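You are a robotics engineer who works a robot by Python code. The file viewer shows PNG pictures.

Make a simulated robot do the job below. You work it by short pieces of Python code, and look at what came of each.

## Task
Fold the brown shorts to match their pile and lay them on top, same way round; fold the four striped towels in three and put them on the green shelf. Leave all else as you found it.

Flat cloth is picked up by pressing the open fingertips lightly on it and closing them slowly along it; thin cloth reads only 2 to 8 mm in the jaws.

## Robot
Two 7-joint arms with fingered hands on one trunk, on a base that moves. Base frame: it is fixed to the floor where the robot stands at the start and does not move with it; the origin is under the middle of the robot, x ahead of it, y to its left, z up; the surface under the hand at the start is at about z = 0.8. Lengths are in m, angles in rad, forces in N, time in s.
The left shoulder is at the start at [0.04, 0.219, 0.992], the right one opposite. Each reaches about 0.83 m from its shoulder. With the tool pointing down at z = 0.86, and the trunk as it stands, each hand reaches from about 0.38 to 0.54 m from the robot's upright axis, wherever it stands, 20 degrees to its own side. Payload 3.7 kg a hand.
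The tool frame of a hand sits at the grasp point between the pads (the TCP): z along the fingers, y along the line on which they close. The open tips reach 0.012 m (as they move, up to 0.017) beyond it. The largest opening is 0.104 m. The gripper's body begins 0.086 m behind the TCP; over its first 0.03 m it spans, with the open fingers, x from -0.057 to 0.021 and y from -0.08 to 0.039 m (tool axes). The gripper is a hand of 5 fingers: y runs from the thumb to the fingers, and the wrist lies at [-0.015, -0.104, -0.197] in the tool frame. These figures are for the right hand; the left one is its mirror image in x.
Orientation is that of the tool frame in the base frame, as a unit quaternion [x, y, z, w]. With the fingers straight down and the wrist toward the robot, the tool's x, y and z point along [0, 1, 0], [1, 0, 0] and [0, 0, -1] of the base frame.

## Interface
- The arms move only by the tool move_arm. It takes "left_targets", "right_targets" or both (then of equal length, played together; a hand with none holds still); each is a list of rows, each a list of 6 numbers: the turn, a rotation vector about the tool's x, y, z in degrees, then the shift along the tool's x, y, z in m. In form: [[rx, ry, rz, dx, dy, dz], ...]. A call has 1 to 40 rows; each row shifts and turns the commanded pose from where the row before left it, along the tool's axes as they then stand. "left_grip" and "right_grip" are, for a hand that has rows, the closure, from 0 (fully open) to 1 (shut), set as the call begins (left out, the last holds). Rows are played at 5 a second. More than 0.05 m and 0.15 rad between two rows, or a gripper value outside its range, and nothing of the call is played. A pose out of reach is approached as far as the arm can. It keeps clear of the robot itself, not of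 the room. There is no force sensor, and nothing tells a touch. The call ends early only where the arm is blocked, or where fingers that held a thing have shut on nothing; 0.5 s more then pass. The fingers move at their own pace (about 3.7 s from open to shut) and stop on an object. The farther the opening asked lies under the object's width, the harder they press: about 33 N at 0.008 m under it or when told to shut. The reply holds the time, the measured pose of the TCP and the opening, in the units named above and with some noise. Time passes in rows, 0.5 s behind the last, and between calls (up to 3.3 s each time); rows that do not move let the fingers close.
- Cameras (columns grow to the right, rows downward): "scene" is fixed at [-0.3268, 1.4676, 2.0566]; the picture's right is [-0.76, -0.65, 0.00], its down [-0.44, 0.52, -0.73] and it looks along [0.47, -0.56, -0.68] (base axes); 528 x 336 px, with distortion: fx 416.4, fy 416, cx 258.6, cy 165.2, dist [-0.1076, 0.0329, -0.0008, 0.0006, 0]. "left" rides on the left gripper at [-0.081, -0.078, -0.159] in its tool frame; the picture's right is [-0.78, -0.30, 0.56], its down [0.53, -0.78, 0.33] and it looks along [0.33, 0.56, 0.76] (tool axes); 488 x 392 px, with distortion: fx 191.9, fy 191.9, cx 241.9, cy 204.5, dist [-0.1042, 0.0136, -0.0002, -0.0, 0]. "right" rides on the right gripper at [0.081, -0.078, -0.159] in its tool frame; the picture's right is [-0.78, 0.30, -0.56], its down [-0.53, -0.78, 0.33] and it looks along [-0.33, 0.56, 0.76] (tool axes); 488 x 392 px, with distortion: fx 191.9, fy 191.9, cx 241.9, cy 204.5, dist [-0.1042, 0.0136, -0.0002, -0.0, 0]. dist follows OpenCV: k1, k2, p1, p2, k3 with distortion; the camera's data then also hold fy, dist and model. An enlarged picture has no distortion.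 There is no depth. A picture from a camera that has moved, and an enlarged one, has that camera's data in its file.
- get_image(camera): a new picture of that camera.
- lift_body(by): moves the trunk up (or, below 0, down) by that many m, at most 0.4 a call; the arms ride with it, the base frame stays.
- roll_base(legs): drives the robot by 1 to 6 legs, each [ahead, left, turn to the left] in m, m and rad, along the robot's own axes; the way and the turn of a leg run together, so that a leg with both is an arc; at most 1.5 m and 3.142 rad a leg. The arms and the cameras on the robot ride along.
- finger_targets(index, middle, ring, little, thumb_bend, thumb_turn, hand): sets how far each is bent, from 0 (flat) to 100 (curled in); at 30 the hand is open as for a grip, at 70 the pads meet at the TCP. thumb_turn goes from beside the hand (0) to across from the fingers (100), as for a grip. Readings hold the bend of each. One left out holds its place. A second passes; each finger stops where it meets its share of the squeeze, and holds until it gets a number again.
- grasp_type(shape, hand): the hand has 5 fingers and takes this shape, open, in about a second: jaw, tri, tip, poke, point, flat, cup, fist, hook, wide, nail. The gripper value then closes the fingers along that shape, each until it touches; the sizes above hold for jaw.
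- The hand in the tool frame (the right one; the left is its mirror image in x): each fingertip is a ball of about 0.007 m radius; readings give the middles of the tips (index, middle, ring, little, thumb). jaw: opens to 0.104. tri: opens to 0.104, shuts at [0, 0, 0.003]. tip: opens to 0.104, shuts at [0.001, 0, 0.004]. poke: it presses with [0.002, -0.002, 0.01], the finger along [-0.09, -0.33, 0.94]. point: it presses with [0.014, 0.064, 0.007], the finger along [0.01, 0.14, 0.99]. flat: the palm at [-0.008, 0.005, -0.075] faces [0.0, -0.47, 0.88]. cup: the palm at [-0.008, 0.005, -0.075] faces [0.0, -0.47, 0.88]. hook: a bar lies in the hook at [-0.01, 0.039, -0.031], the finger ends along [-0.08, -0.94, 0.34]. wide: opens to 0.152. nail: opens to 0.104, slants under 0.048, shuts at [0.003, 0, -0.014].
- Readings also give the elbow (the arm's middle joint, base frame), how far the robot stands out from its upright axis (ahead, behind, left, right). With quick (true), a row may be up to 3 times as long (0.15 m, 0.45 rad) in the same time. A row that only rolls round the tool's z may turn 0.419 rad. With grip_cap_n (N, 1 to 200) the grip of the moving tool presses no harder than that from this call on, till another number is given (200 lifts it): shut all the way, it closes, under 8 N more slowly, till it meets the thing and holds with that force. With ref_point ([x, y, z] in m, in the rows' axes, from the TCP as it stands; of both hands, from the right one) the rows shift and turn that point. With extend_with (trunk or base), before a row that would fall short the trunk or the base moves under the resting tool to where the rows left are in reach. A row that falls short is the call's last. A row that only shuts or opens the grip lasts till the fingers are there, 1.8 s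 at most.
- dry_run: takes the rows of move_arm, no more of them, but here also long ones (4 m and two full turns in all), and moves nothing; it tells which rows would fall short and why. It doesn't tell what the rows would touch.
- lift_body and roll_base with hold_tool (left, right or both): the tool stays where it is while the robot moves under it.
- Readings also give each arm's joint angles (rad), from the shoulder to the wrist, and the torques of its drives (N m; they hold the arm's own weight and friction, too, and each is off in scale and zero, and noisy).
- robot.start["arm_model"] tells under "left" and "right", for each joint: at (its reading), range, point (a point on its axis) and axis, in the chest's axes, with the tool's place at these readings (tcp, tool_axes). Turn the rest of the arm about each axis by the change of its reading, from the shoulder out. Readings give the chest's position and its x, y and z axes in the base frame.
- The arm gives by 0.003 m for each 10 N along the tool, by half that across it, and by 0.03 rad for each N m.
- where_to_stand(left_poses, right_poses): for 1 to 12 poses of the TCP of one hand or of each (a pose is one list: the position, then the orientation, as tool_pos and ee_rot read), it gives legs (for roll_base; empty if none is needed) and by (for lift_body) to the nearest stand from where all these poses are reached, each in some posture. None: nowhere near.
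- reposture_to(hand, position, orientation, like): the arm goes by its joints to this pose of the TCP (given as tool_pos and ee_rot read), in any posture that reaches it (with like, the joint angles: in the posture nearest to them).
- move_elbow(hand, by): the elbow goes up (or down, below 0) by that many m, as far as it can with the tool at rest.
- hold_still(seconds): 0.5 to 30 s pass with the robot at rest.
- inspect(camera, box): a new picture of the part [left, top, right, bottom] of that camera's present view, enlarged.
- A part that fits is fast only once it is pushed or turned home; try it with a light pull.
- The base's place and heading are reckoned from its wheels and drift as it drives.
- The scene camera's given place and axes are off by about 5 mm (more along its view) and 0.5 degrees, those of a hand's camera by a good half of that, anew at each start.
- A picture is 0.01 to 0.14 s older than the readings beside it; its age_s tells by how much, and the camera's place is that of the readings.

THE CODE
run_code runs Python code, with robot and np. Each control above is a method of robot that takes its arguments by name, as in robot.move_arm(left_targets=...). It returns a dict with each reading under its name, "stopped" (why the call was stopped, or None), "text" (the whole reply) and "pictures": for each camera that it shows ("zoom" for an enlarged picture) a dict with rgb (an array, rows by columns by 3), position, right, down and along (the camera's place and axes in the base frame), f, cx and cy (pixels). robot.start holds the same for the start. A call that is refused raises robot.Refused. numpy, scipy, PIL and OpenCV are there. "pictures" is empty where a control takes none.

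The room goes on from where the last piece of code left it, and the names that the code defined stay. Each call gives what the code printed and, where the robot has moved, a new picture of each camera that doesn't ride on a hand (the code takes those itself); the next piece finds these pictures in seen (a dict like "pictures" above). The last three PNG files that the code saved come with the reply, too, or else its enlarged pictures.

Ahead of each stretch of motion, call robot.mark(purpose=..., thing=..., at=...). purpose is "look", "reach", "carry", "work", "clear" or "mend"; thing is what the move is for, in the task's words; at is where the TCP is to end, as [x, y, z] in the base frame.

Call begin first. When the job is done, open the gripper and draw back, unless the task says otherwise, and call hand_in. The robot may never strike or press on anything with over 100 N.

Request:
begin()

```text
The code runs in /workdir/runs/start0.
time_s: 0.0
left_tool_pos: [0.4036, 0.461, 1.0187]
left_ee_rot: [0.705, 0.709, 0.001, 0.004]
left_opening: 0.1036
left_shape: jaw
left_bend: [30.0, 30.0, 30.0, 30.0, 30.0, 97.0]
left_fingertips: [[-0.006, 0.0575, 0.0037], [0.0111, 0.0593, 0.0038], [0.028, 0.06, 0.0009], [0.0422, 0.057, -0.0189], [0.0003, -0.0591, 0.0024]]
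left_joint angles: [0.188, 1.826, 0.335, 1.733, 1.773, -1.396, 0.25]
left_joint torques: [5.59, 12.73, 6.73, -1.62, -0.23, 0.57, -0.07]
left_elbow: [0.042, 0.5251, 1.0809]
right_tool_pos: [0.423, 0.0621, 0.9977]
right_ee_rot: [0.707, 0.707, 0.002, 0.001]
right_opening: 0.1036
right_shape: jaw
right_bend: [30.0, 30.0, 30.0, 30.0, 30.0, 97.0]
right_fingertips: [[0.0055, 0.0581, 0.0028], [-0.0109, 0.0598, 0.004], [-0.0276, 0.0591, 0.0005], [-0.0429, 0.0567, -0.0184], [-0.0001, -0.0591, 0.0023]]
right_joint angles: [2.04, 0.14, -1.393, 1.702, -1.731, 1.74, -1.607]
right_joint torques: [12.48, 1.14, 5.83, -3.37, -0.86, -0.07, -0.18]
right_elbow: [0.3212, -0.244, 1.1389]
trunk travel left (down, up): [-0.229, 0.242]
robot x, y, heading: [0.0002, 0.0005, 0.004]
stands out: [0.5, 0.43, 0.59, 0.29]
chest position: [0.0005, 0.0023, 0.992]
chest axes: [[1.0, 0.0, -0.0006], [0.0, 1.0, -0.0023], [0.0006, 0.0023, 1.0]]
at 0 s; pictures: scene
```

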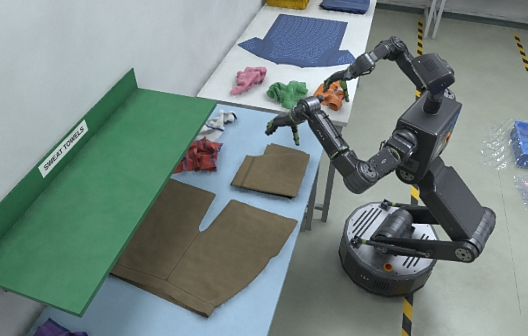

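```python
import numpy as np, json
from PIL import Image
print(robot.start.keys())
print(robot.start['arm_model'])
def sv(p,name,s=1):
    im=Image.fromarray(p['rgb'])
    if s!=1: im=im.resize((int(im.width*s),int(im.height*s)),Image.LANCZOS)
    im.save(name)
P={}
for c in ['scene','left','right']:
    r=robot.get_image(camera=c)
    P[c]=r['pictures'][c]
    print({k:v for k,v in P[c].items() if k!='rgb'})
    sv(P[c],c+'.png',2.5)
```

```text
dict_keys(['stopped', 'text', 'time_s', 'left_tool_pos', 'left_ee_rot', 'left_opening', 'left_shape', 'left_bend', 'left_fingertips', 'left_joint angles', 'left_joint torques', 'left_elbow', 'right_tool_pos', 'right_ee_rot', 'right_opening', 'right_shape', 'right_bend', 'right_fingertips', 'right_joint angles', 'right_joint torques', 'right_elbow', 'trunk travel left (down, up)', 'robot x, y, heading', 'stands out', 'chest position', 'chest axes', 'pictures', 'arm_model'])
{'left': {'at': [0.18919, 1.82474, 0.33493, 1.73346, 1.77395, -1.39714, 0.25028], 'range': [[-1.15192, 2.96706], [-0.40143, 2.56563], [-2.56563, 2.56563], [0.03491, 2.51327], [-2.86234, 2.86234], [-2.00713, 2.00713], [-3.00197, 3.00197]], 'point': [[0.0394, 0.1483, 0.001], [0.0394, 0.2169, 0.0011], [0.0349, 0.3089, 0.0248], [0.0417, 0.522, 0.0899], [0.1245, 0.5184, 0.138], [0.2965, 0.4708, 0.2263], [0.3299, 0.4709, 0.1827]], 'axis': [[0.0, -1.0, -0.0023], [0.982, -0.0004, 0.1887], [0.0474, -0.9674, -0.2489], [0.4954, 0.2392, -0.8351], [-0.8636, 0.2393, -0.4438], [-0.1917, -0.9699, -0.1499], [-0.6085, -0.0024, 0.7935]], 'slides': [False, False, False, False, False, False, False], 'tcp': [0.4026, 0.4562, 0.03], 'tool_axes': [[-0.005, 1.0, -0.0009], [1.0, 0.005, 0.0084], [0.0084, -0.0008, -1.0]]}, 'right': {'at': [2.03994, 0.14015, -1.39242, 1.70239, -1.73084, 1.74027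, -1.60675], 'range': [[-1.15192, 2.96706], [-0.40143, 2.56563], [-2.56563, 2.56563], [0.03491, 2.51327], [-2.86234, 2.86234], [-2.00713, 2.00713], [-3.00197, 3.00197]], 'point': [[0.0394, -0.1529, 0.0003], [0.0394, -0.2214, 0.0001], [0.1234, -0.2348, 0.0427], [0.3203, -0.2466, 0.1466], [0.331, -0.1546, 0.1713], [0.3163, 0.0413, 0.2035], [0.3496, 0.0416, 0.1598]], 'axis': [[0.0, -1.0, -0.0023], [0.4527, 0.0021, -0.8916], [0.8829, -0.1408, 0.448], [-0.4677, -0.1777, 0.8659], [-0.074, 0.984, 0.162], [-0.795, 0.0399, -0.6053], [0.6059, 0.005, -0.7955]], 'slides': [False, False, False, False, False, False, False], 'tcp': [0.4217, 0.0575, 0.0069], 'tool_axes': [[0.0001, 1.0, 0.0063], [1.0, -0.0001, 0.0051], [0.0051, 0.0063, -1.0]]}}
{'position': array([-0.3268,  1.4676,  2.0566]), 'right': array([-0.7626, -0.6469,  0.    ]), 'down': array([-0.4426,  0.5218, -0.7292]), 'along': array([ 0.4717, -0.5561, -0.6843]), 'f': 416.4, 'cx': 258.6, 'cy': 165.2, 'fy': 416.0, 'dist': array([-0.1076,  0.0329, -0.0008,  0.0006,  0.    ]), 'model': 'radial', 'age_s': 0.039}
{'position': array([0.3248, 0.3798, 1.1785]), 'right': array([-0.2879, -0.781 , -0.5543]), 'down': array([-0.777 ,  0.5288, -0.3417]), 'along': array([ 0.5599,  0.3323, -0.759 ]), 'f': 191.9, 'cx': 241.9, 'cy': 204.5, 'fy': 191.9, 'dist': array([-0.1042,  0.0136, -0.0002, -0.    ,  0.    ]), 'model': 'radial', 'age_s': 0.049}
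{'position': array([0.3435, 0.1422, 1.1566]), 'right': array([ 0.2935, -0.7767,  0.5573]), 'down': array([-0.7754, -0.5344, -0.3363]), 'along': array([ 0.5591, -0.3334, -0.7591]), 'f': 191.9, 'cx': 241.9, 'cy': 204.5, 'fy': 191.9, 'dist': array([-0.1042,  0.0136, -0.0002, -0.    ,  0.    ]), 'model': 'radial', 'age_s': 0.043}
at 0 s; pictures: scene.png, left.png, right.png
```

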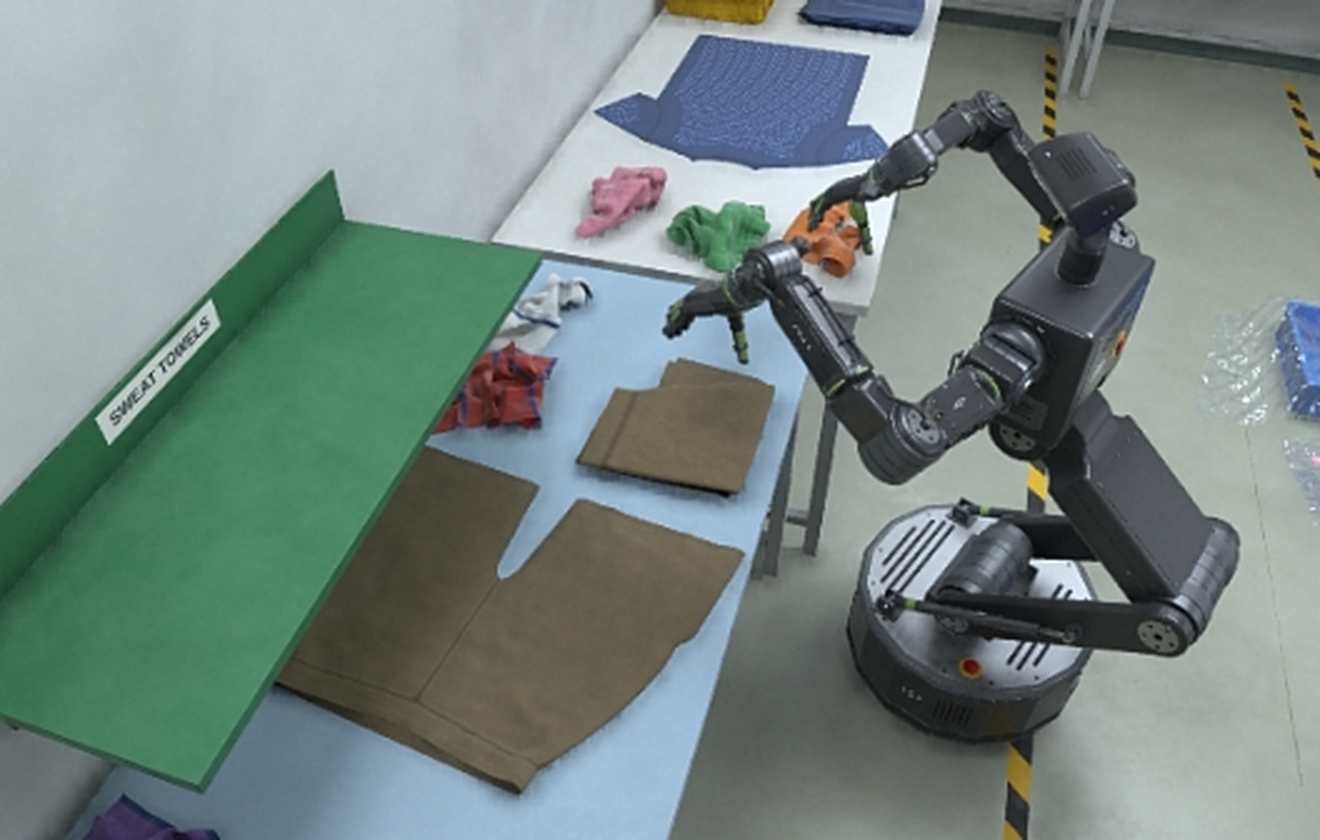

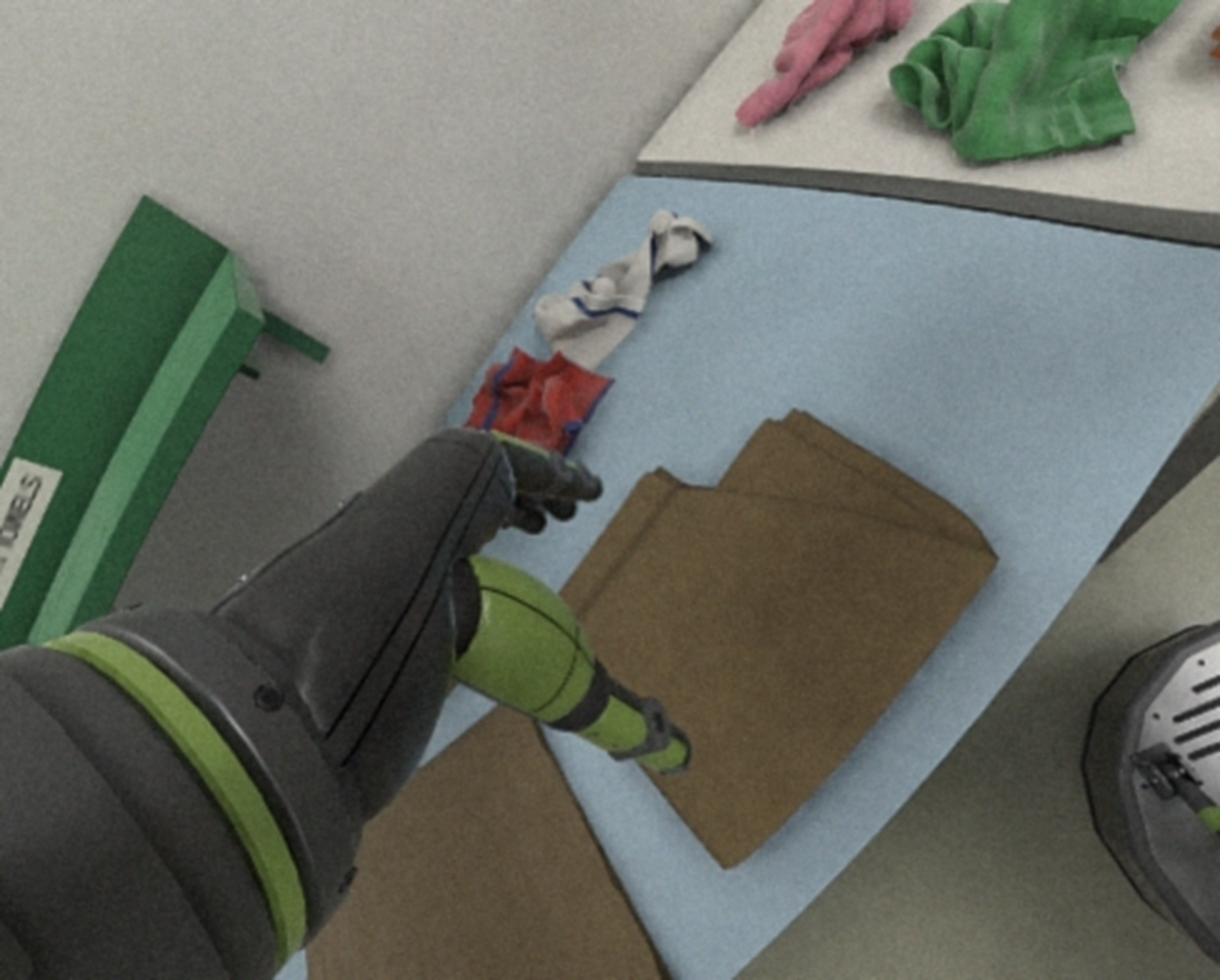

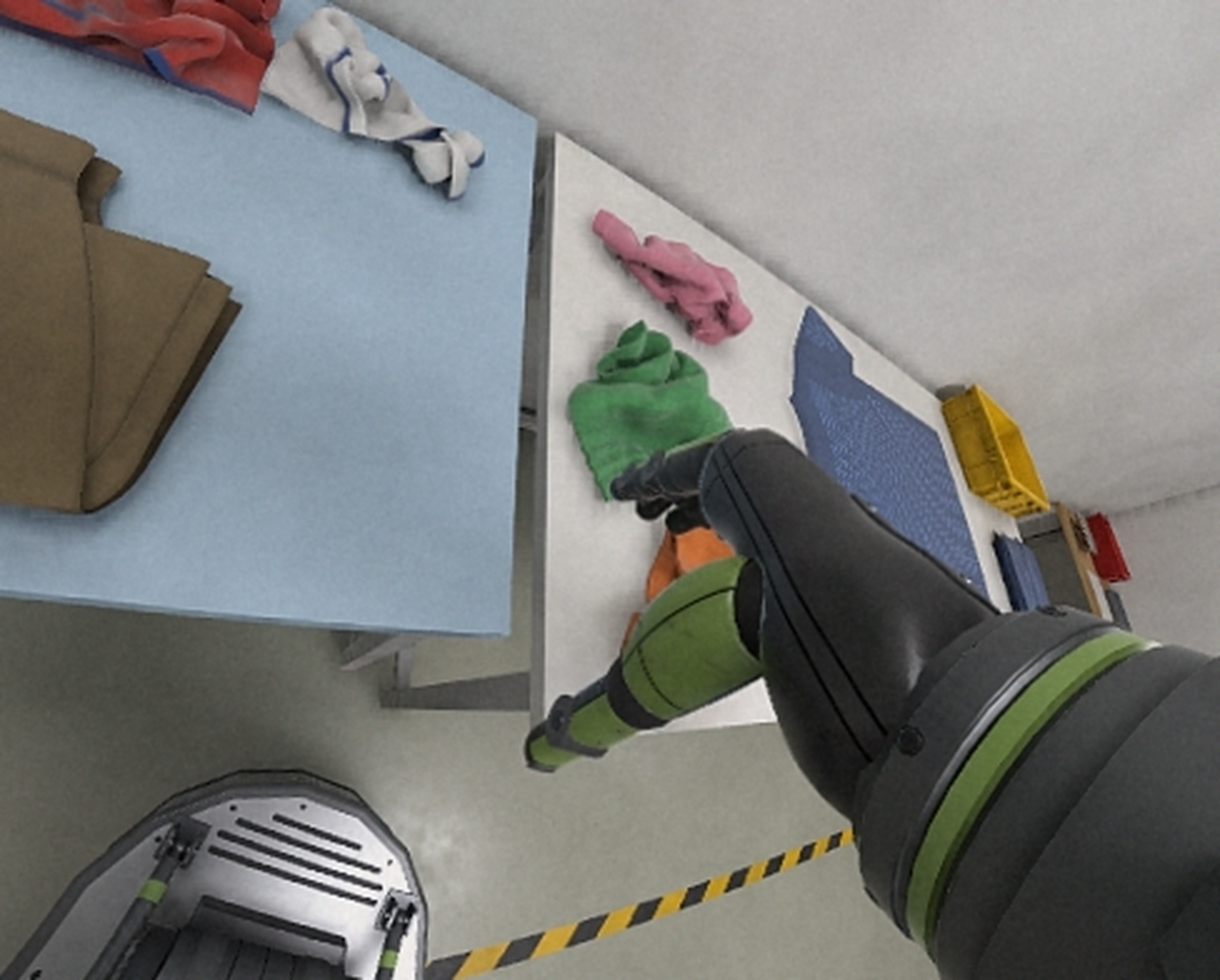

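```python
import cv2
from scipy.spatial.transform import Rotation as R
def KD(p):
    K=np.array([[p['f'],0,p['cx']],[0,p.get('fy',p['f']),p['cy']],[0,0,1.]])
    D=np.array(p['dist'],float) if p.get('dist') is not None else np.zeros(5)
    return K,D
def RM(p):
    M=np.array([p['right'],p['down'],p['along']],float)
    u,s,vt=np.linalg.svd(M); return u@vt
def ray(p,u,v):
    K,D=KD(p)
    n=cv2.undistortPointsIter(np.array([[[u,v]]],float),K,D,None,None,(3,100,1e-9))[0,0]
    d=RM(p).T@np.array([n[0],n[1],1.]); return np.array(p['position']),d/np.linalg.norm(d)
def hit(p,u,v,z=0.8):
    o,d=ray(p,u,v); return o+d*(z-o[2])/d[2]
def proj(p,X):
    X=np.atleast_2d(np.array(X,float)); K,D=KD(p)
    c=(X-np.array(p['position']))@RM(p).T
    x=c[:,0]/c[:,2]; y=c[:,1]/c[:,2]; r2=x*x+y*y
    k=1+D[0]*r2+D[1]*r2*r2+D[4]*r2**3
    xd=x*k+2*D[2]*x*y+D[3]*(r2+2*x*x); yd=y*k+D[2]*(r2+2*y*y)+2*D[3]*x*y
    out=np.stack([K[0,0]*xd+K[0,2],K[1,1]*yd+K[1,2]],1)
    out[(c[:,2]<=0.01)|(r2>6)]=-1e4
    return out
def tri(obs):
    A=np.zeros((3,3));b=np.zeros(3)
    for p,u,v in obs:
        o,d=ray(p,u,v);M=np.eye(3)-np.outer(d,d);A+=M;b+=M@o
    X=np.linalg.solve(A,b)
    return X,[float(np.linalg.norm(np.cross(X-ray(p,u,v)[0],ray(p,u,v)[1]))) for p,u,v in obs]
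def top(p,xr,yr,z=0.8,ppm=1000,name=None,grid=0.1,gain=1.0,ret=False):
    # picture: up=+x, left=+y
    xs=np.arange(xr[1],xr[0],-1/ppm); ys=np.arange(yr[1],yr[0],-1/ppm)
    Y,X=np.meshgrid(ys,xs)
    uv=proj(p,np.stack([X.ravel(),Y.ravel(),np.full(X.size,z)],1)).astype(np.float32)
    im=cv2.remap(p['rgb'],uv[:,0].reshape(X.shape),uv[:,1].reshape(X.shape),cv2.INTER_CUBIC)
    im=np.clip(im.astype(float)*gain,0,255).astype(np.uint8)
    if grid:
        ov=im.copy()
        for x in np.arange(np.ceil(xr[0]/grid)*grid,xr[1],grid):
            r=int(round((xr[1]-x)*ppm)); cv2.line(ov,(0,r),(im.shape[1],r),(255,255,0),1)
        for y in np.arange(np.ceil(yr[0]/grid)*grid,yr[1],grid):
            c=int(round((yr[1]-y)*ppm)); cv2.line(ov,(c,0),(c,im.shape[0]),(255,255,0),1)
        im=cv2.addWeighted(im,0.72,ov,0.28,0)
        for x in np.arange(np.ceil(xr[0]/grid)*grid,xr[1],grid):
            r=int(round((xr[1]-x)*ppm)); cv2.putText(im,'%.2f'%x,(2,r-2),0,0.42,(255,255,0),1)
        for y in np.arange(np.ceil(yr[0]/grid)*grid,yr[1],grid):
            c=int(round((yr[1]-y)*ppm)); cv2.putText(im,'%.2f'%y,(c+2,12),0,0.42,(255,255,0),1)
    if name: Image.fromarray(im).save(name)
    return im
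top(P['scene'],(0.1,1.3),(-0.5,1.7),ppm=650,name='t.png')
z1=robot.inspect(camera='scene',box=[150,90,330,210])['pictures']['zoom']; print(z1['rgb'].shape,{k:v for k,v in z1.items() if k!='rgb'})
sv(z1,'z1.png')
z2=robot.inspect(camera='scene',box=[0,256,120,336])['pictures']['zoom']; sv(z2,'z2.png')
```

```text
(335, 528, 3) {'position': array([-0.3268,  1.4676,  2.0566]), 'right': array([-0.7626, -0.6469,  0.    ]), 'down': array([-0.4426,  0.5218, -0.7292]), 'along': array([ 0.4717, -0.5561, -0.6843]), 'f': 1148.4, 'cx': 316.2, 'cy': 209.7, 'age_s': 0.039}
at 0 s; pictures: t.png, z1.png, z2.png
```

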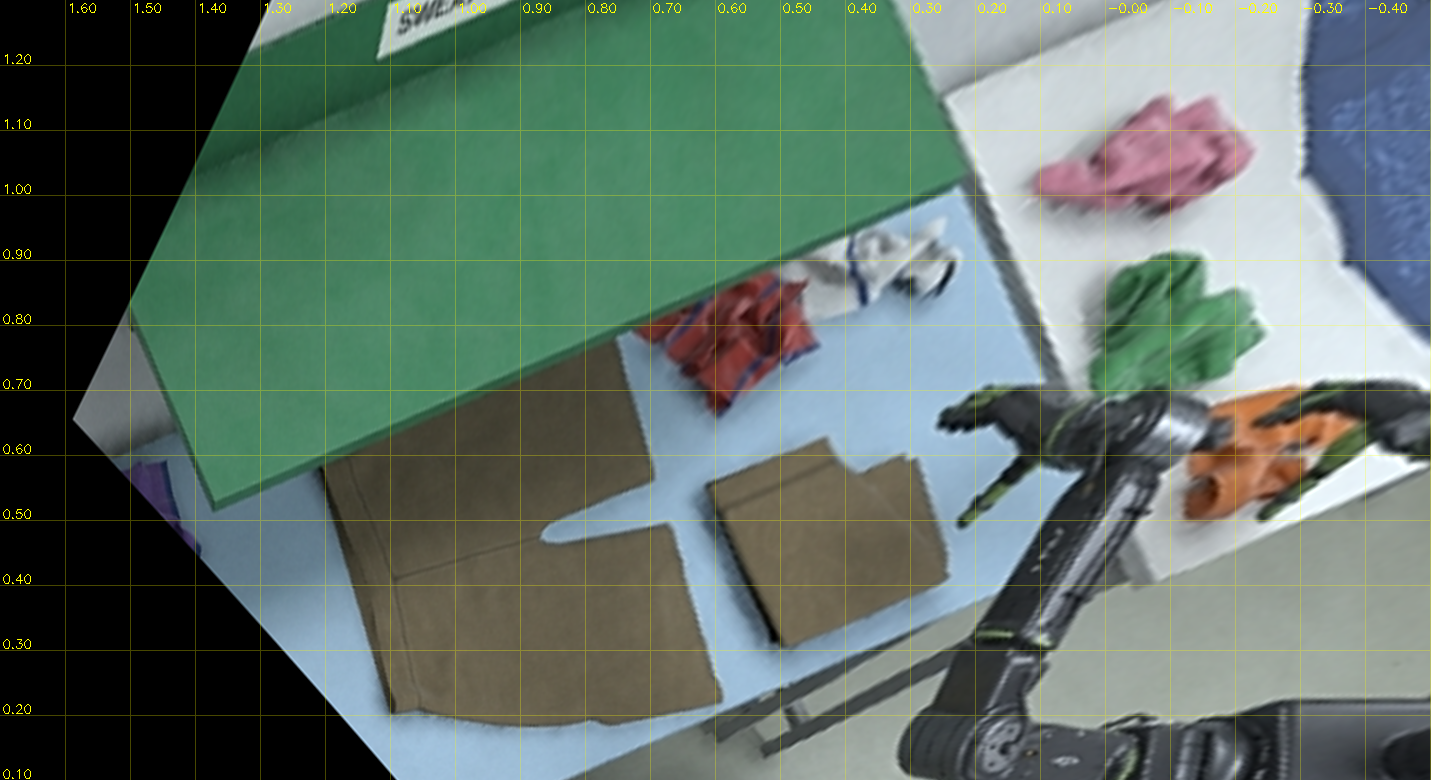

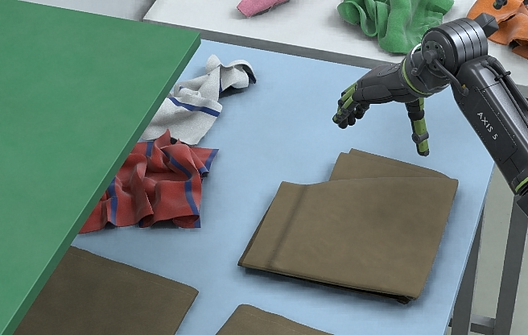

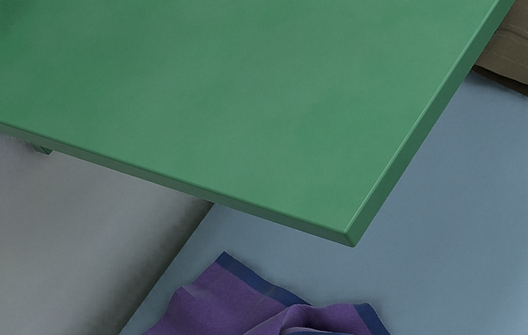

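```python
def zoom(cam,box,name=None,s=2):
    z=robot.inspect(camera=cam,box=box)['pictures']['zoom']
    if name: sv(z,name,s)
    return z
zs=zoom('scene',[222,135,322,205],'z1.png')
zl=zoom('left',[215,150,415,360],'z2.png')
zr=zoom('right',[0,30,150,220],'z3.png')
```

```text
at 0 s; pictures: z1.png, z2.png, z3.png
```

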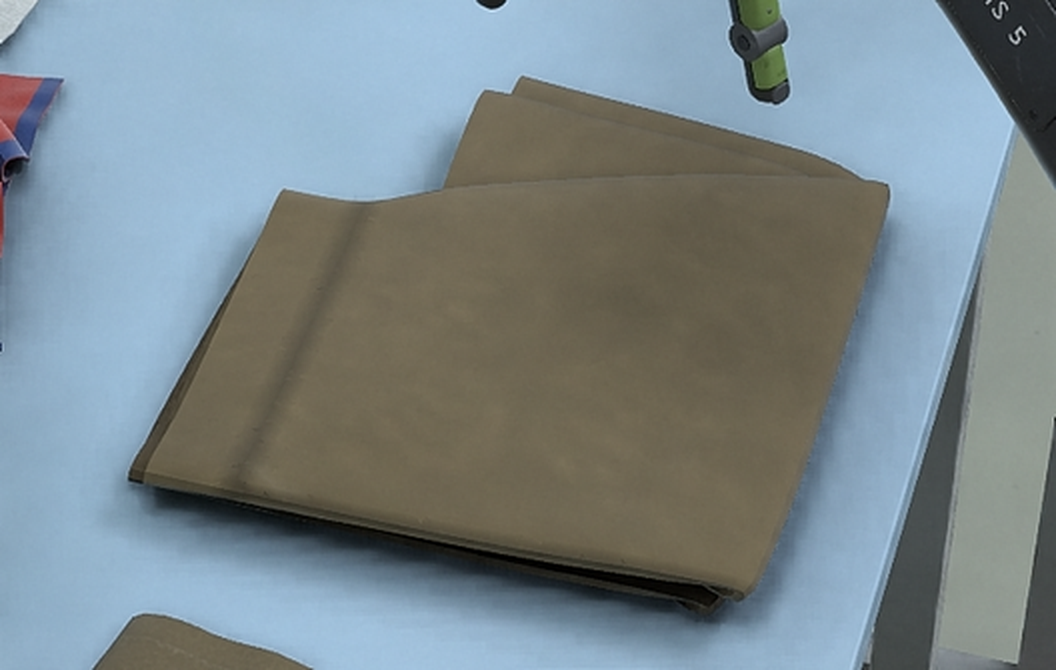

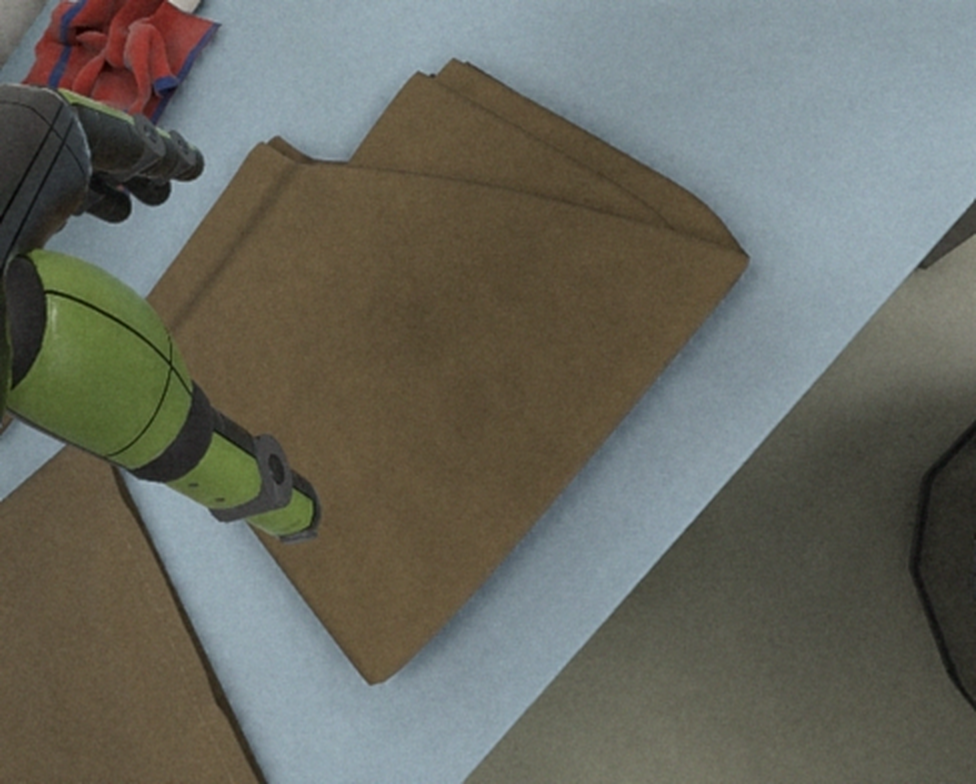

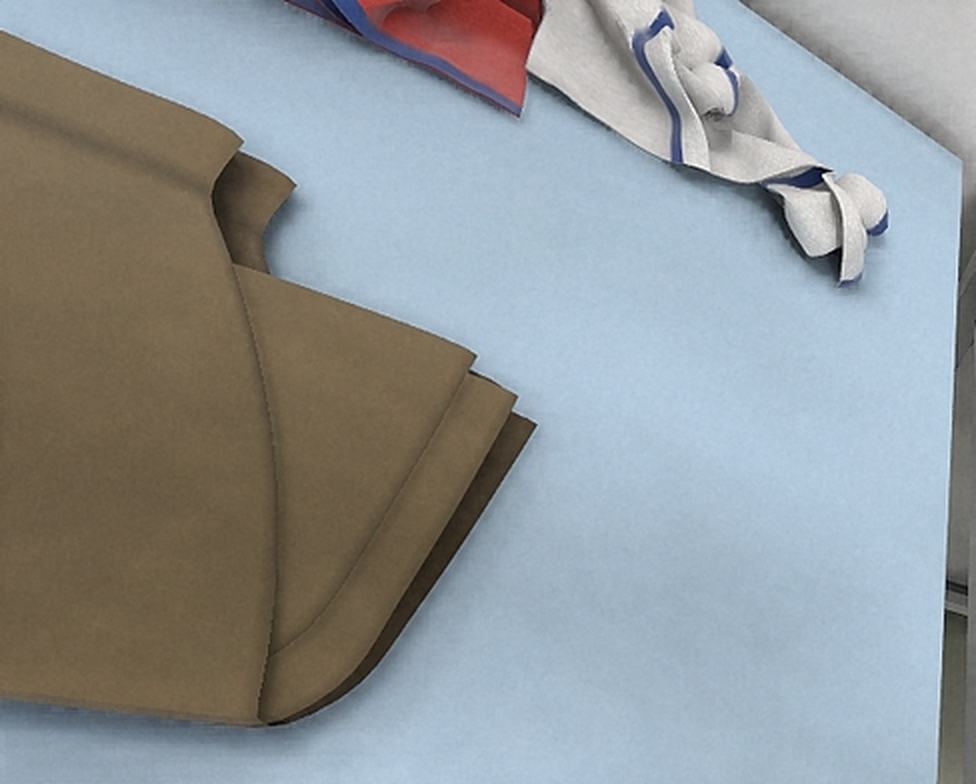

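```python
S,L,Rr=P['scene'],P['left'],P['right']
f=lambda p,u,v,s=2.5:(p,(u+.5)/s-.5,(v+.5)/s-.5)
np.set_printoptions(precision=4,suppress=True)
print('table far right corner',tri([f(L,622,177),f(Rr,537,120)]))
print('white table corner',tri([f(L,637,161),f(Rr,556,133),f(S,492,240)]))
print('shelf right front top',tri([f(L,260,312),f(S,541,254)]))
print('shelf right back top',tri([f(L,230,250),f(S,345,220)]))
print('shelf backboard top',tri([f(L,145,195),f(S,332,170)]))
print('red corner',tri([f(zs,63,79,2),f(zl,220,24,2),f(zr,519,117,2)]))
print('pile near right',tri([f(zs,888,186,2),f(zl,748,259,2),f(zr,262,720,2)]))
print('pile near left',tri([f(zs,742,598,2),f(zl,372,685,2)]))
print('pile waist right',tri([f(zs,283,190,2),f(zl,262,143,2),f(zr,242,140,2)]))
print('pile hem right',tri([f(zs,484,91,2),f(zl,417,72,2),f(zr,476,355,2)]))
print('pile hem right2',tri([f(zs,521,77,2),f(zl,454,59,2),f(zr,517,396,2)]))
for n,(u,v) in dict(e1=(668,838),e2=(752,540),e3=(805,375)).items(): print(n,hit(*f(S,u,v),0.8))
for n,(u,v) in dict(e1=(0,592),e2=(510,632),e3=(537,120)).items(): print(n,hit(*f(Rr,u,v),0.8))
for n,(u,v) in dict(e1=(735,978),e2=(1218,385)).items(): print(n,hit(*f(L,u,v),0.8))
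```

```text
table far right corner (array([1.1535, 0.3165, 0.7875]), [0.0013054563512235864, 0.0013054563512232284])
white table corner (array([1.1149, 0.2783, 0.8156]), [0.010864078289978235, 0.007682023847229686, 0.013966981563952144])
shelf right front top (array([0.6464, 0.5705, 1.1408]), [0.012966929901430346, 0.012966929901430224])
shelf right back top (array([0.9491, 0.7105, 1.1521]), [0.009196013609627638, 0.00919601360962749])
shelf backboard top (array([0.9534, 0.7126, 1.2413]), [0.010167025268436004, 0.010167025268435917])
red corner (array([0.7389, 0.4617, 0.8173]), [0.008256659312083614, 0.009047115412584536, 0.006823485154815972])
pile near right (array([0.3845, 0.2887, 0.8382]), [0.0073472443349724146, 0.011100766142987202, 0.005875190845869372])
pile near left (array([0.2831, 0.5332, 0.8433]), [0.002071824840050332, 0.00207182484005027])
pile waist right (array([0.5908, 0.4676, 0.8365]), [0.007226487959851899, 0.008763996730103987, 0.006517511501968157])
pile hem right (array([0.5661, 0.3545, 0.8364]), [0.0073710932469187905, 0.009689609323035715, 0.006677259898900496])
pile hem right2 (array([0.5612, 0.3327, 0.8336]), [0.00745668706252805, 0.009667368154018946, 0.006287129105919764])
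e1 [0.0198 1.0193 0.8   ]
e2 [0.2273 0.5609 0.8   ]
e3 [0.3854 0.1789 0.8   ]
e1 [0.3342 0.2998 0.8   ]
e2 [0.4568 0.0258 0.8   ]
e3 [1.123  0.3101 0.8   ]
e1 [0.2149 0.5757 0.8   ]
e2 [0.416  0.1171 0.8   ]
at 0 s; pictures: none, as the robot has not moved
```

```python
za=zoom('scene',[100,170,310,325],'z1.png',2.5)
zb=zoom('scene',[255,65,365,155],'z2.png',2.5)
zc=zoom('scene',[160,260,240,325],'z3.png',2)
st=robot.start
def tips(r,h):
    Rm=R.from_quat(r[h+'_ee_rot']); return np.array(r[h+'_tool_pos'])+Rm.apply(np.array(r[h+'_fingertips']))
print(proj(zb,tips(st,'left'))*2.5,proj(zb,tips(st,'right'))*2.5)
print(proj(zs,tips(st,'left'))*2)
print(proj(L,tips(st,'left'))*2.5,proj(Rr,tips(st,'right'))*2.5)
```

```text
[[307.3247 657.3456]
 [279.1499 675.2396]
 [253.0802 688.7665]
 [237.9692 672.1954]
 [517.0247 777.7269]] [[768.6171 294.2419]
 [784.0357 280.8827]
 [804.7373 261.1843]
 [830.3228 217.6419]
 [979.0138 378.1229]]
[[529.1784   4.9731]
 [499.944   23.54  ]
 [472.8939  37.5756]
 [457.2146  20.3813]
 [746.7646 129.8815]]
[[588.053  489.312 ]
 [560.109  506.0353]
 [530.5584 521.3965]
 [481.9023 528.937 ]
 [665.5957 751.2809]] [[622.6061 484.4517]
 [648.0134 501.5513]
 [677.5138 518.6544]
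 [726.8309 526.9924]
 [541.769  747.2848]]
at 0 s; pictures: z1.png, z2.png, z3.png
```

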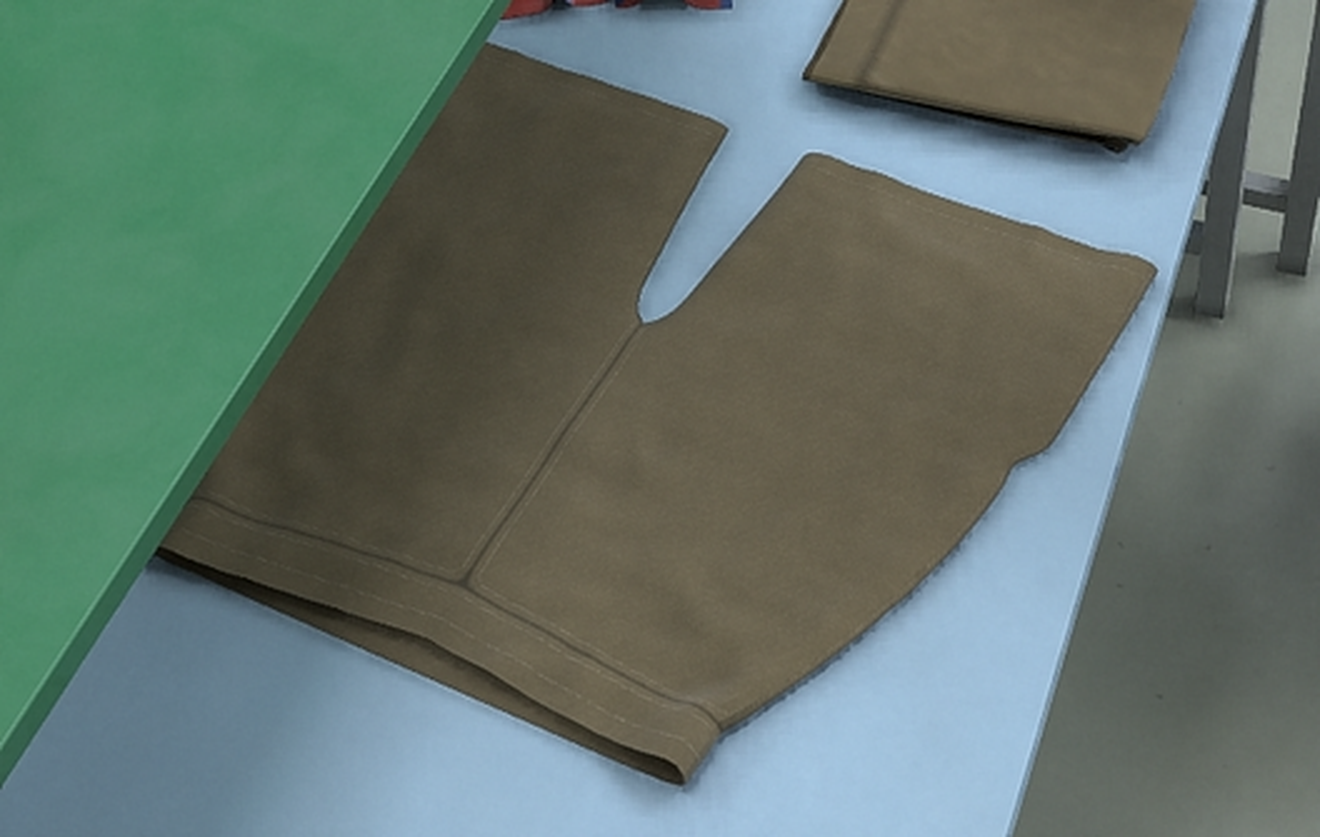

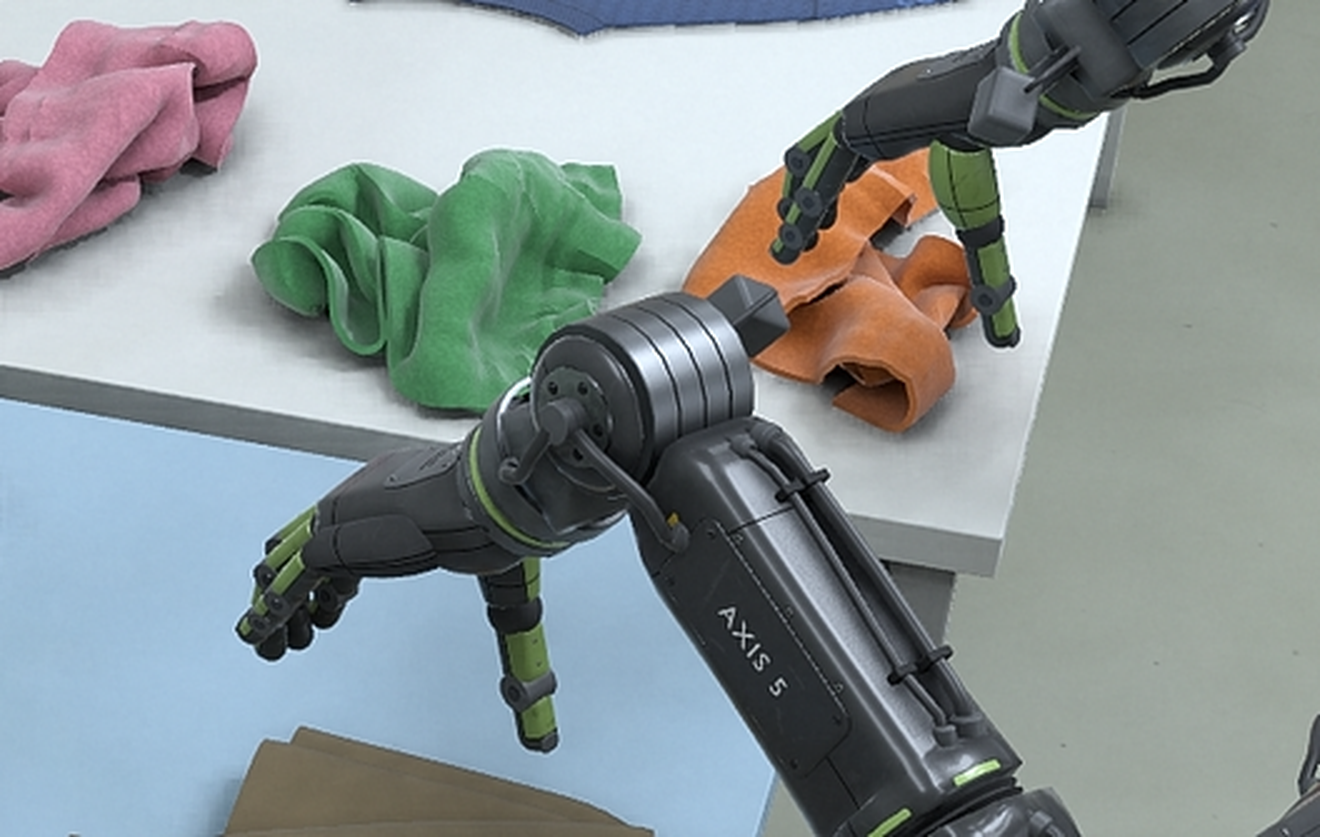

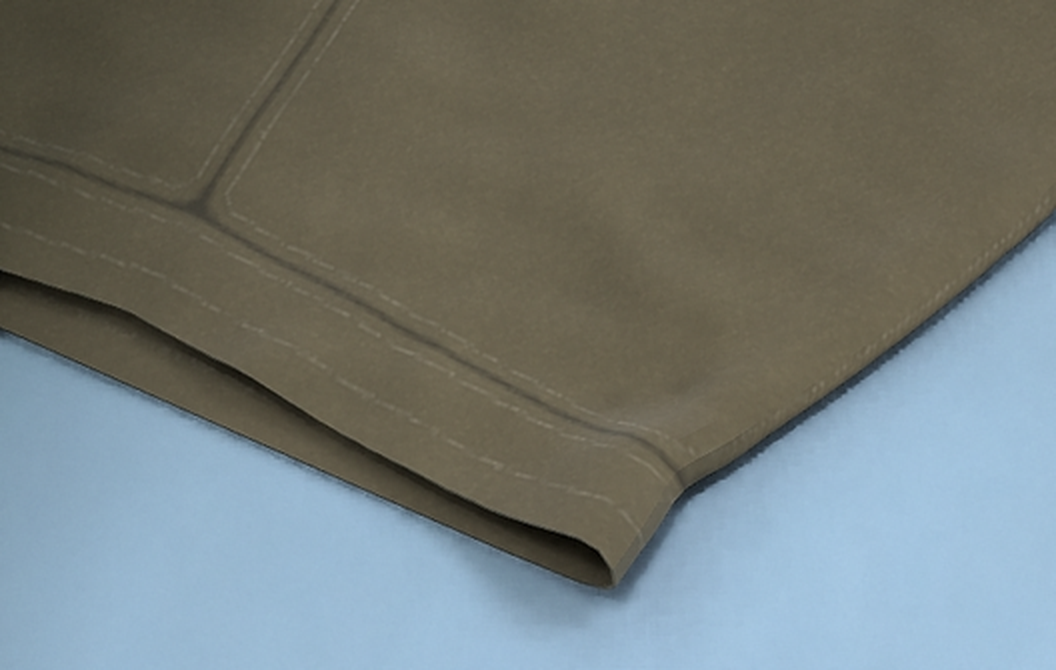

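```python
from scipy.optimize import least_squares
def corr(p,x):
    # x: rotvec in camera axes, shift in camera axes
    M=RM(p); M2=R.from_rotvec(x[:3]).as_matrix()@M
    q=dict(p); q['right'],q['down'],q['along']=M2; q['position']=np.array(p['position'])+M.T@x[3:]
    return q
def g(c,p,u,v,s): return (c,p,(u+.5)/s-.5,(v+.5)/s-.5)
feats=[
 [g('l',L,622,177,2.5),g('r',Rr,537,120,2.5)],
 [g('l',L,637,161,2.5),g('r',Rr,556,133,2.5),g('s',S,492,240,2.5)],
 [g('l',L,145,195,2.5),g('s',S,332,170,2.5)],
 [g('s',zs,63,79,2),g('l',zl,220,24,2),g('r',zr,519,117,2)],
 [g('s',zs,283,190,2),g('l',zl,262,143,2),g('r',zr,242,140,2)],
 [g('s',zs,484,91,2),g('l',zl,417,72,2),g('r',zr,476,355,2)],
 [g('s',zs,521,77,2),g('l',zl,454,59,2),g('r',zr,517,396,2)],
 [g('s',zs,888,186,2),g('l',zl,748,259,2)],
 [g('s',zs,742,598,2),g('l',zl,372,685,2)],
]
known=[(g('s',zb,540,737,2.5),tips(st,'left')[4]),(g('s',zb,1003,334,2.5),tips(st,'right')[4]),(g('s',zb,272,646,2.5),tips(st,'left')[2]),(g('s',zb,786,251,2.5),tips(st,'right')[0])]
def res(x):
    C={'s':x[:6],'l':x[6:12],'r':x[12:18]}; out=[]
    for ft in feats:
        X,e=tri([(corr(p,C[c]),u,v) for c,p,u,v in ft])
        for c,p,u,v in ft:
            o,d=ray(corr(p,C[c]),u,v); out+=list(np.cross(X-o,d)/0.0015)
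    for (c,p,u,v),X in known:
        o,d=ray(corr(p,C[c]),u,v); out+=list(np.cross(X-o,d)/0.003)
    out+=list(x[:3]/0.009)+list(x[3:6]/0.005)
    for k in (6,12): out+=list(x[k:k+3]/0.007)+list(x[k+3:k+6]/0.004)
    return np.array(out)
sol=least_squares(res,np.zeros(18),loss='soft_l1'); print(sol.x.reshape(3,6),sol.cost)
CAL={'scene':sol.x[:6],'left':sol.x[6:12],'right':sol.x[12:]}
C={'s':CAL['scene'],'l':CAL['left'],'r':CAL['right']}
for ft in feats: print(tri([(corr(p,C[c]),u,v) for c,p,u,v in ft]))
Sc,Lc,Rc=corr(S,C['s']),corr(L,C['l']),corr(Rr,C['r'])
print('shelf right front top',tri([f(Lc,260,312),f(Sc,541,254)]))
print('shelf right back top',tri([f(Lc,230,250),f(Sc,345,220)]))
for z in (0.79,0.8,0.81):
  pts=[hit(*f(Sc,668,838),z),hit(*f(Sc,805,375),z),hit(*f(Rc,0,592),z),hit(*f(Rc,510,632),z),hit(*f(Lc,735,978),z),hit(*f(Lc,1218,385),z)]
  a=np.radians(23.4);print(z,[round(p[0]*np.cos(a)+p[1]*np.sin(a),4) for p in pts])
```

```text
[[ 0.0095  0.0048 -0.001  -0.0007  0.0023  0.0003]
 [ 0.0003 -0.0012 -0.0053  0.0022 -0.0011  0.    ]
 [-0.001   0.0022  0.001  -0.0013  0.0002 -0.0017]] 2.363685474448232
(array([1.1225, 0.3139, 0.7997]), [0.00019782726470731371, 0.00019782726470721])
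(array([1.1259, 0.2819, 0.8018]), [0.0002192120865049144, 0.00016668501173284497, 0.00011674338037809265])
(array([0.961 , 0.7169, 1.232 ]), [0.00035418016717896734, 0.00035418016717839])
(array([0.7473, 0.4694, 0.8027]), [0.0009285458791745377, 0.0007690148064590822, 0.00029772952022495236])
(array([0.597 , 0.4762, 0.8216]), [0.0003933326177669746, 0.0005731335667604226, 0.0001814951741049803])
(array([0.5727, 0.3605, 0.8195]), [0.0001777584058202686, 0.00040305254687991575, 0.00025981195675548954])
(array([0.5678, 0.338 , 0.8162]), [0.0001303476595729362, 0.0001950952647052962, 7.778828505272636e-05])
(array([0.3848, 0.2951, 0.8233]), [0.00018334990979102176, 0.0001833499097909911])
(array([0.2828, 0.5422, 0.8232]), [0.0002986767576915714, 0.0002986767576915885])
shelf right front top (array([0.6531, 0.5763, 1.1307]), [0.004001486702984706, 0.004001486702984915])
shelf right back top (array([0.958 , 0.7157, 1.1418]), [0.0004640784907361429, 0.0004640784907362609])
0.79 [np.float64(0.4263), np.float64(0.4297), np.float64(0.4263), np.float64(0.4306), np.float64(0.4249), np.float64(0.4253)]
0.8 [np.float64(0.4252), np.float64(0.4285), np.float64(0.4248), np.float64(0.429), np.float64(0.4255), np.float64(0.4259)]
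0.81 [np.float64(0.4241), np.float64(0.4273), np.float64(0.4233), np.float64(0.4274), np.float64(0.4261), np.float64(0.4265)]
at 0 s; pictures: none, as the robot has not moved
```

```python
TH=np.radians(23.3)
RW=R.from_euler('z',TH)   # table axes -> base
OFF=np.zeros(3)  # told base = RW*table + OFF (drift)
def b2w(p): return RW.inv().apply(np.array(p,float)-OFF)
def w2b(p): return RW.apply(np.array(p,float))+OFF
RW0=R.from_euler('z',TH)
def W(p,cam):
    q=corr(p,CAL[cam])
    if cam=='scene':
        q['position']=RW0.inv().apply(q['position'])
        for k in ('right','down','along'): q[k]=RW0.inv().apply(q[k])
    else:
        q['position']=b2w(q['position'])
        for k in ('right','down','along'): q[k]=RW.inv().apply(q[k])
    return q
def pic(cam,name=None,s=2):
    p=robot.get_image(camera=cam)['pictures'][cam]
    if name: sv(p,name,s)
    return W(p,cam)
def zm(cam,box,name=None,s=2): return W(zoom(cam,[int(b) for b in box],name,s),cam)
Sw=W(S,'scene'); zaw=W(za,'scene'); zsw=W(zs,'scene')
top(zaw,(0.4,1.15),(0.2,1.1),z=0.803,ppm=1200,name='t.png')
top(zsw,(0.4,0.85),(0.0,0.5),z=0.822,ppm=1500,name='t2.png')
for n,(u,v) in dict(fl=(203,783),fr=(541,254),br=(345,220),l=(0,712)).items(): print(n,hit(*f(Sw,u,v),1.14))
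for n,(u,v,z) in dict(hemNout=(1157,270,.803),hemNin=(808,153,.803),hemFin=(728,128,.803),crotch=(643,322,.803),wmid=(466,583,.806),wN=(684,783,.805),wN2=(722,727,.805),wF=(160,550,.805),hemFvis=(488,42,.803)).items(): print(n,hit(*f(zaw,u,v),z))
for n,(u,v,z) in dict(nl=(742,598,.823),nr=(888,186,.823),wl=(133,478,.822),wr=(283,190,.822),hem=(484,91,.819),hem2=(521,77,.816)).items(): print(n,hit(*f(zsw,u,v,2),z))
print(b2w([1.1225,0.3139,0.8]),b2w([0.4568,0.0258,.8]),Sw['position'])
```

```text
fl [0.8207 1.1757 1.14  ]
fr [0.825  0.2768 1.14  ]
br [1.1643 0.2768 1.14  ]
l [1.0672 1.1788 1.14  ]
hemNout [0.4363 0.4834 0.803 ]
hemNin [0.7188 0.4506 0.803 ]
hemFin [0.7871 0.4444 0.803 ]
crotch [0.7768 0.6367 0.803 ]
wmid [0.8027 0.8649 0.806 ]
wN [0.6177 0.948  0.805 ]
wN2 [0.609 0.908 0.805]
wF [1.0053 0.9011 0.805 ]
hemFvis [1.0072 0.4135 0.803 ]
nl [0.4745 0.3859 0.823 ]
nr [0.47   0.1184 0.823 ]
wl [0.7406 0.3941 0.822 ]
wr [0.7369 0.2013 0.822 ]
hem [0.6686 0.1039 0.819 ]
hem2 [0.6554 0.0856 0.816 ]
[ 1.1551 -0.1557  0.8   ] [ 0.4298 -0.157   0.8   ] [0.2806 1.4787 2.0547]
at 0 s; pictures: t.png, t2.png
```

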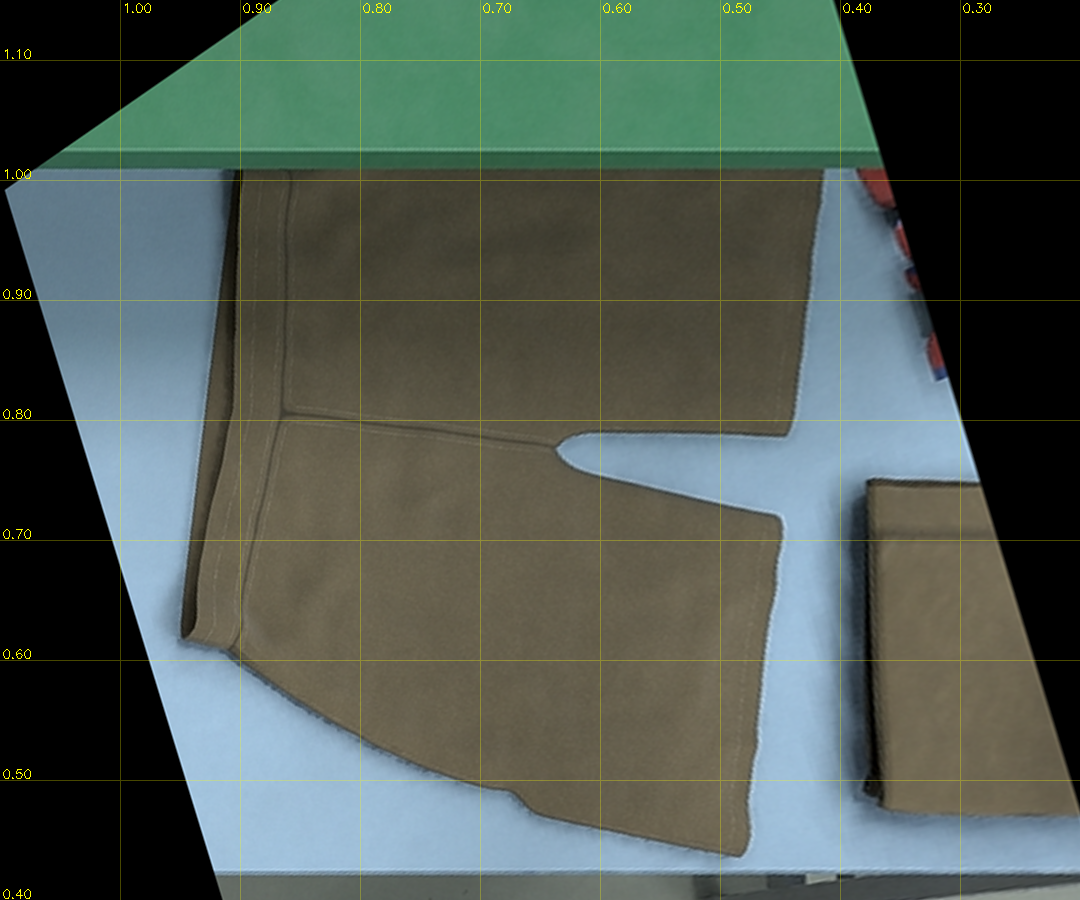

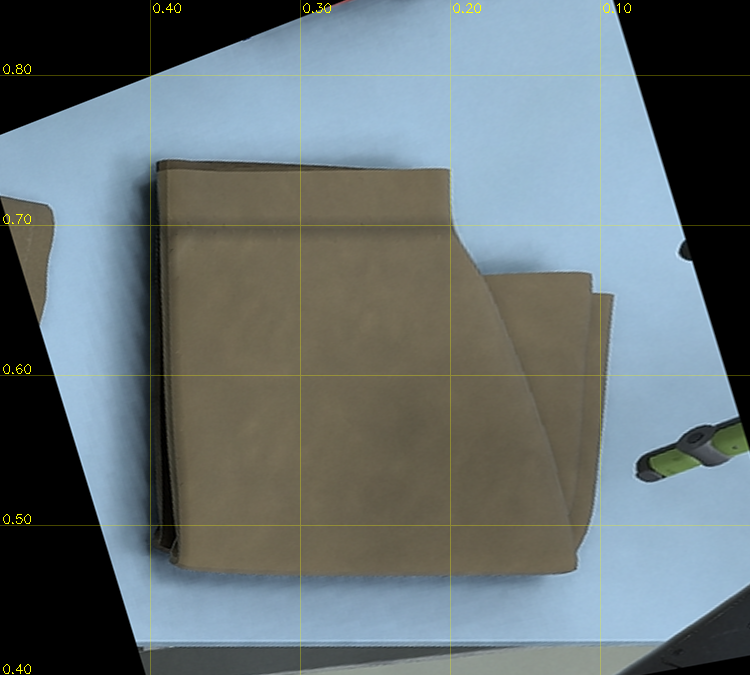

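```python
zq=zoom('scene',[320,40,510,310],None)
q=corr(zq,CAL['scene']); s=3
im=np.array(Image.fromarray(zq['rgb']).resize((zq['rgb'].shape[1]*s,zq['rgb'].shape[0]*s),Image.LANCZOS))
for x in (0,0.1,0.15):
  for y in (0.12,):
    for z in np.arange(0.6,1.21,0.1):
        u,v=proj(q,[x,y,z])[0]*s; cv2.circle(im,(int(u),int(v)),2,(255,255,0),-1); 
        if x==0.15: cv2.putText(im,'%.1f'%z,(int(u)-30,int(v)),0,0.4,(255,255,0),1)
for a in np.linspace(0,6.28,60):
    for z,c in ((0.02,(255,0,0)),(0.25,(0,255,255))):
        u,v=proj(q,[0.25*np.cos(a),0.25*np.sin(a),z])[0]*s; cv2.circle(im,(int(u),int(v)),1,c,-1)
Image.fromarray(im).save('z1.png')
print(robot.where_to_stand(left_poses=[list(w2b([0.99,0.88,0.81]))+list((RW*R.from_quat([.7071,.7071,0,0])).as_quat())],right_poses=[list(w2b([1.06,0.43,0.81]))+list((RW*R.from_quat([.7071,.7071,0,0])).as_quat())])['text'])
```

```text
legs: [[0.225, 0.675, 0.0], [0.0, 0.0, 0.524]]
by: 0.2
at 0 s; pictures: scene, z1.png
```

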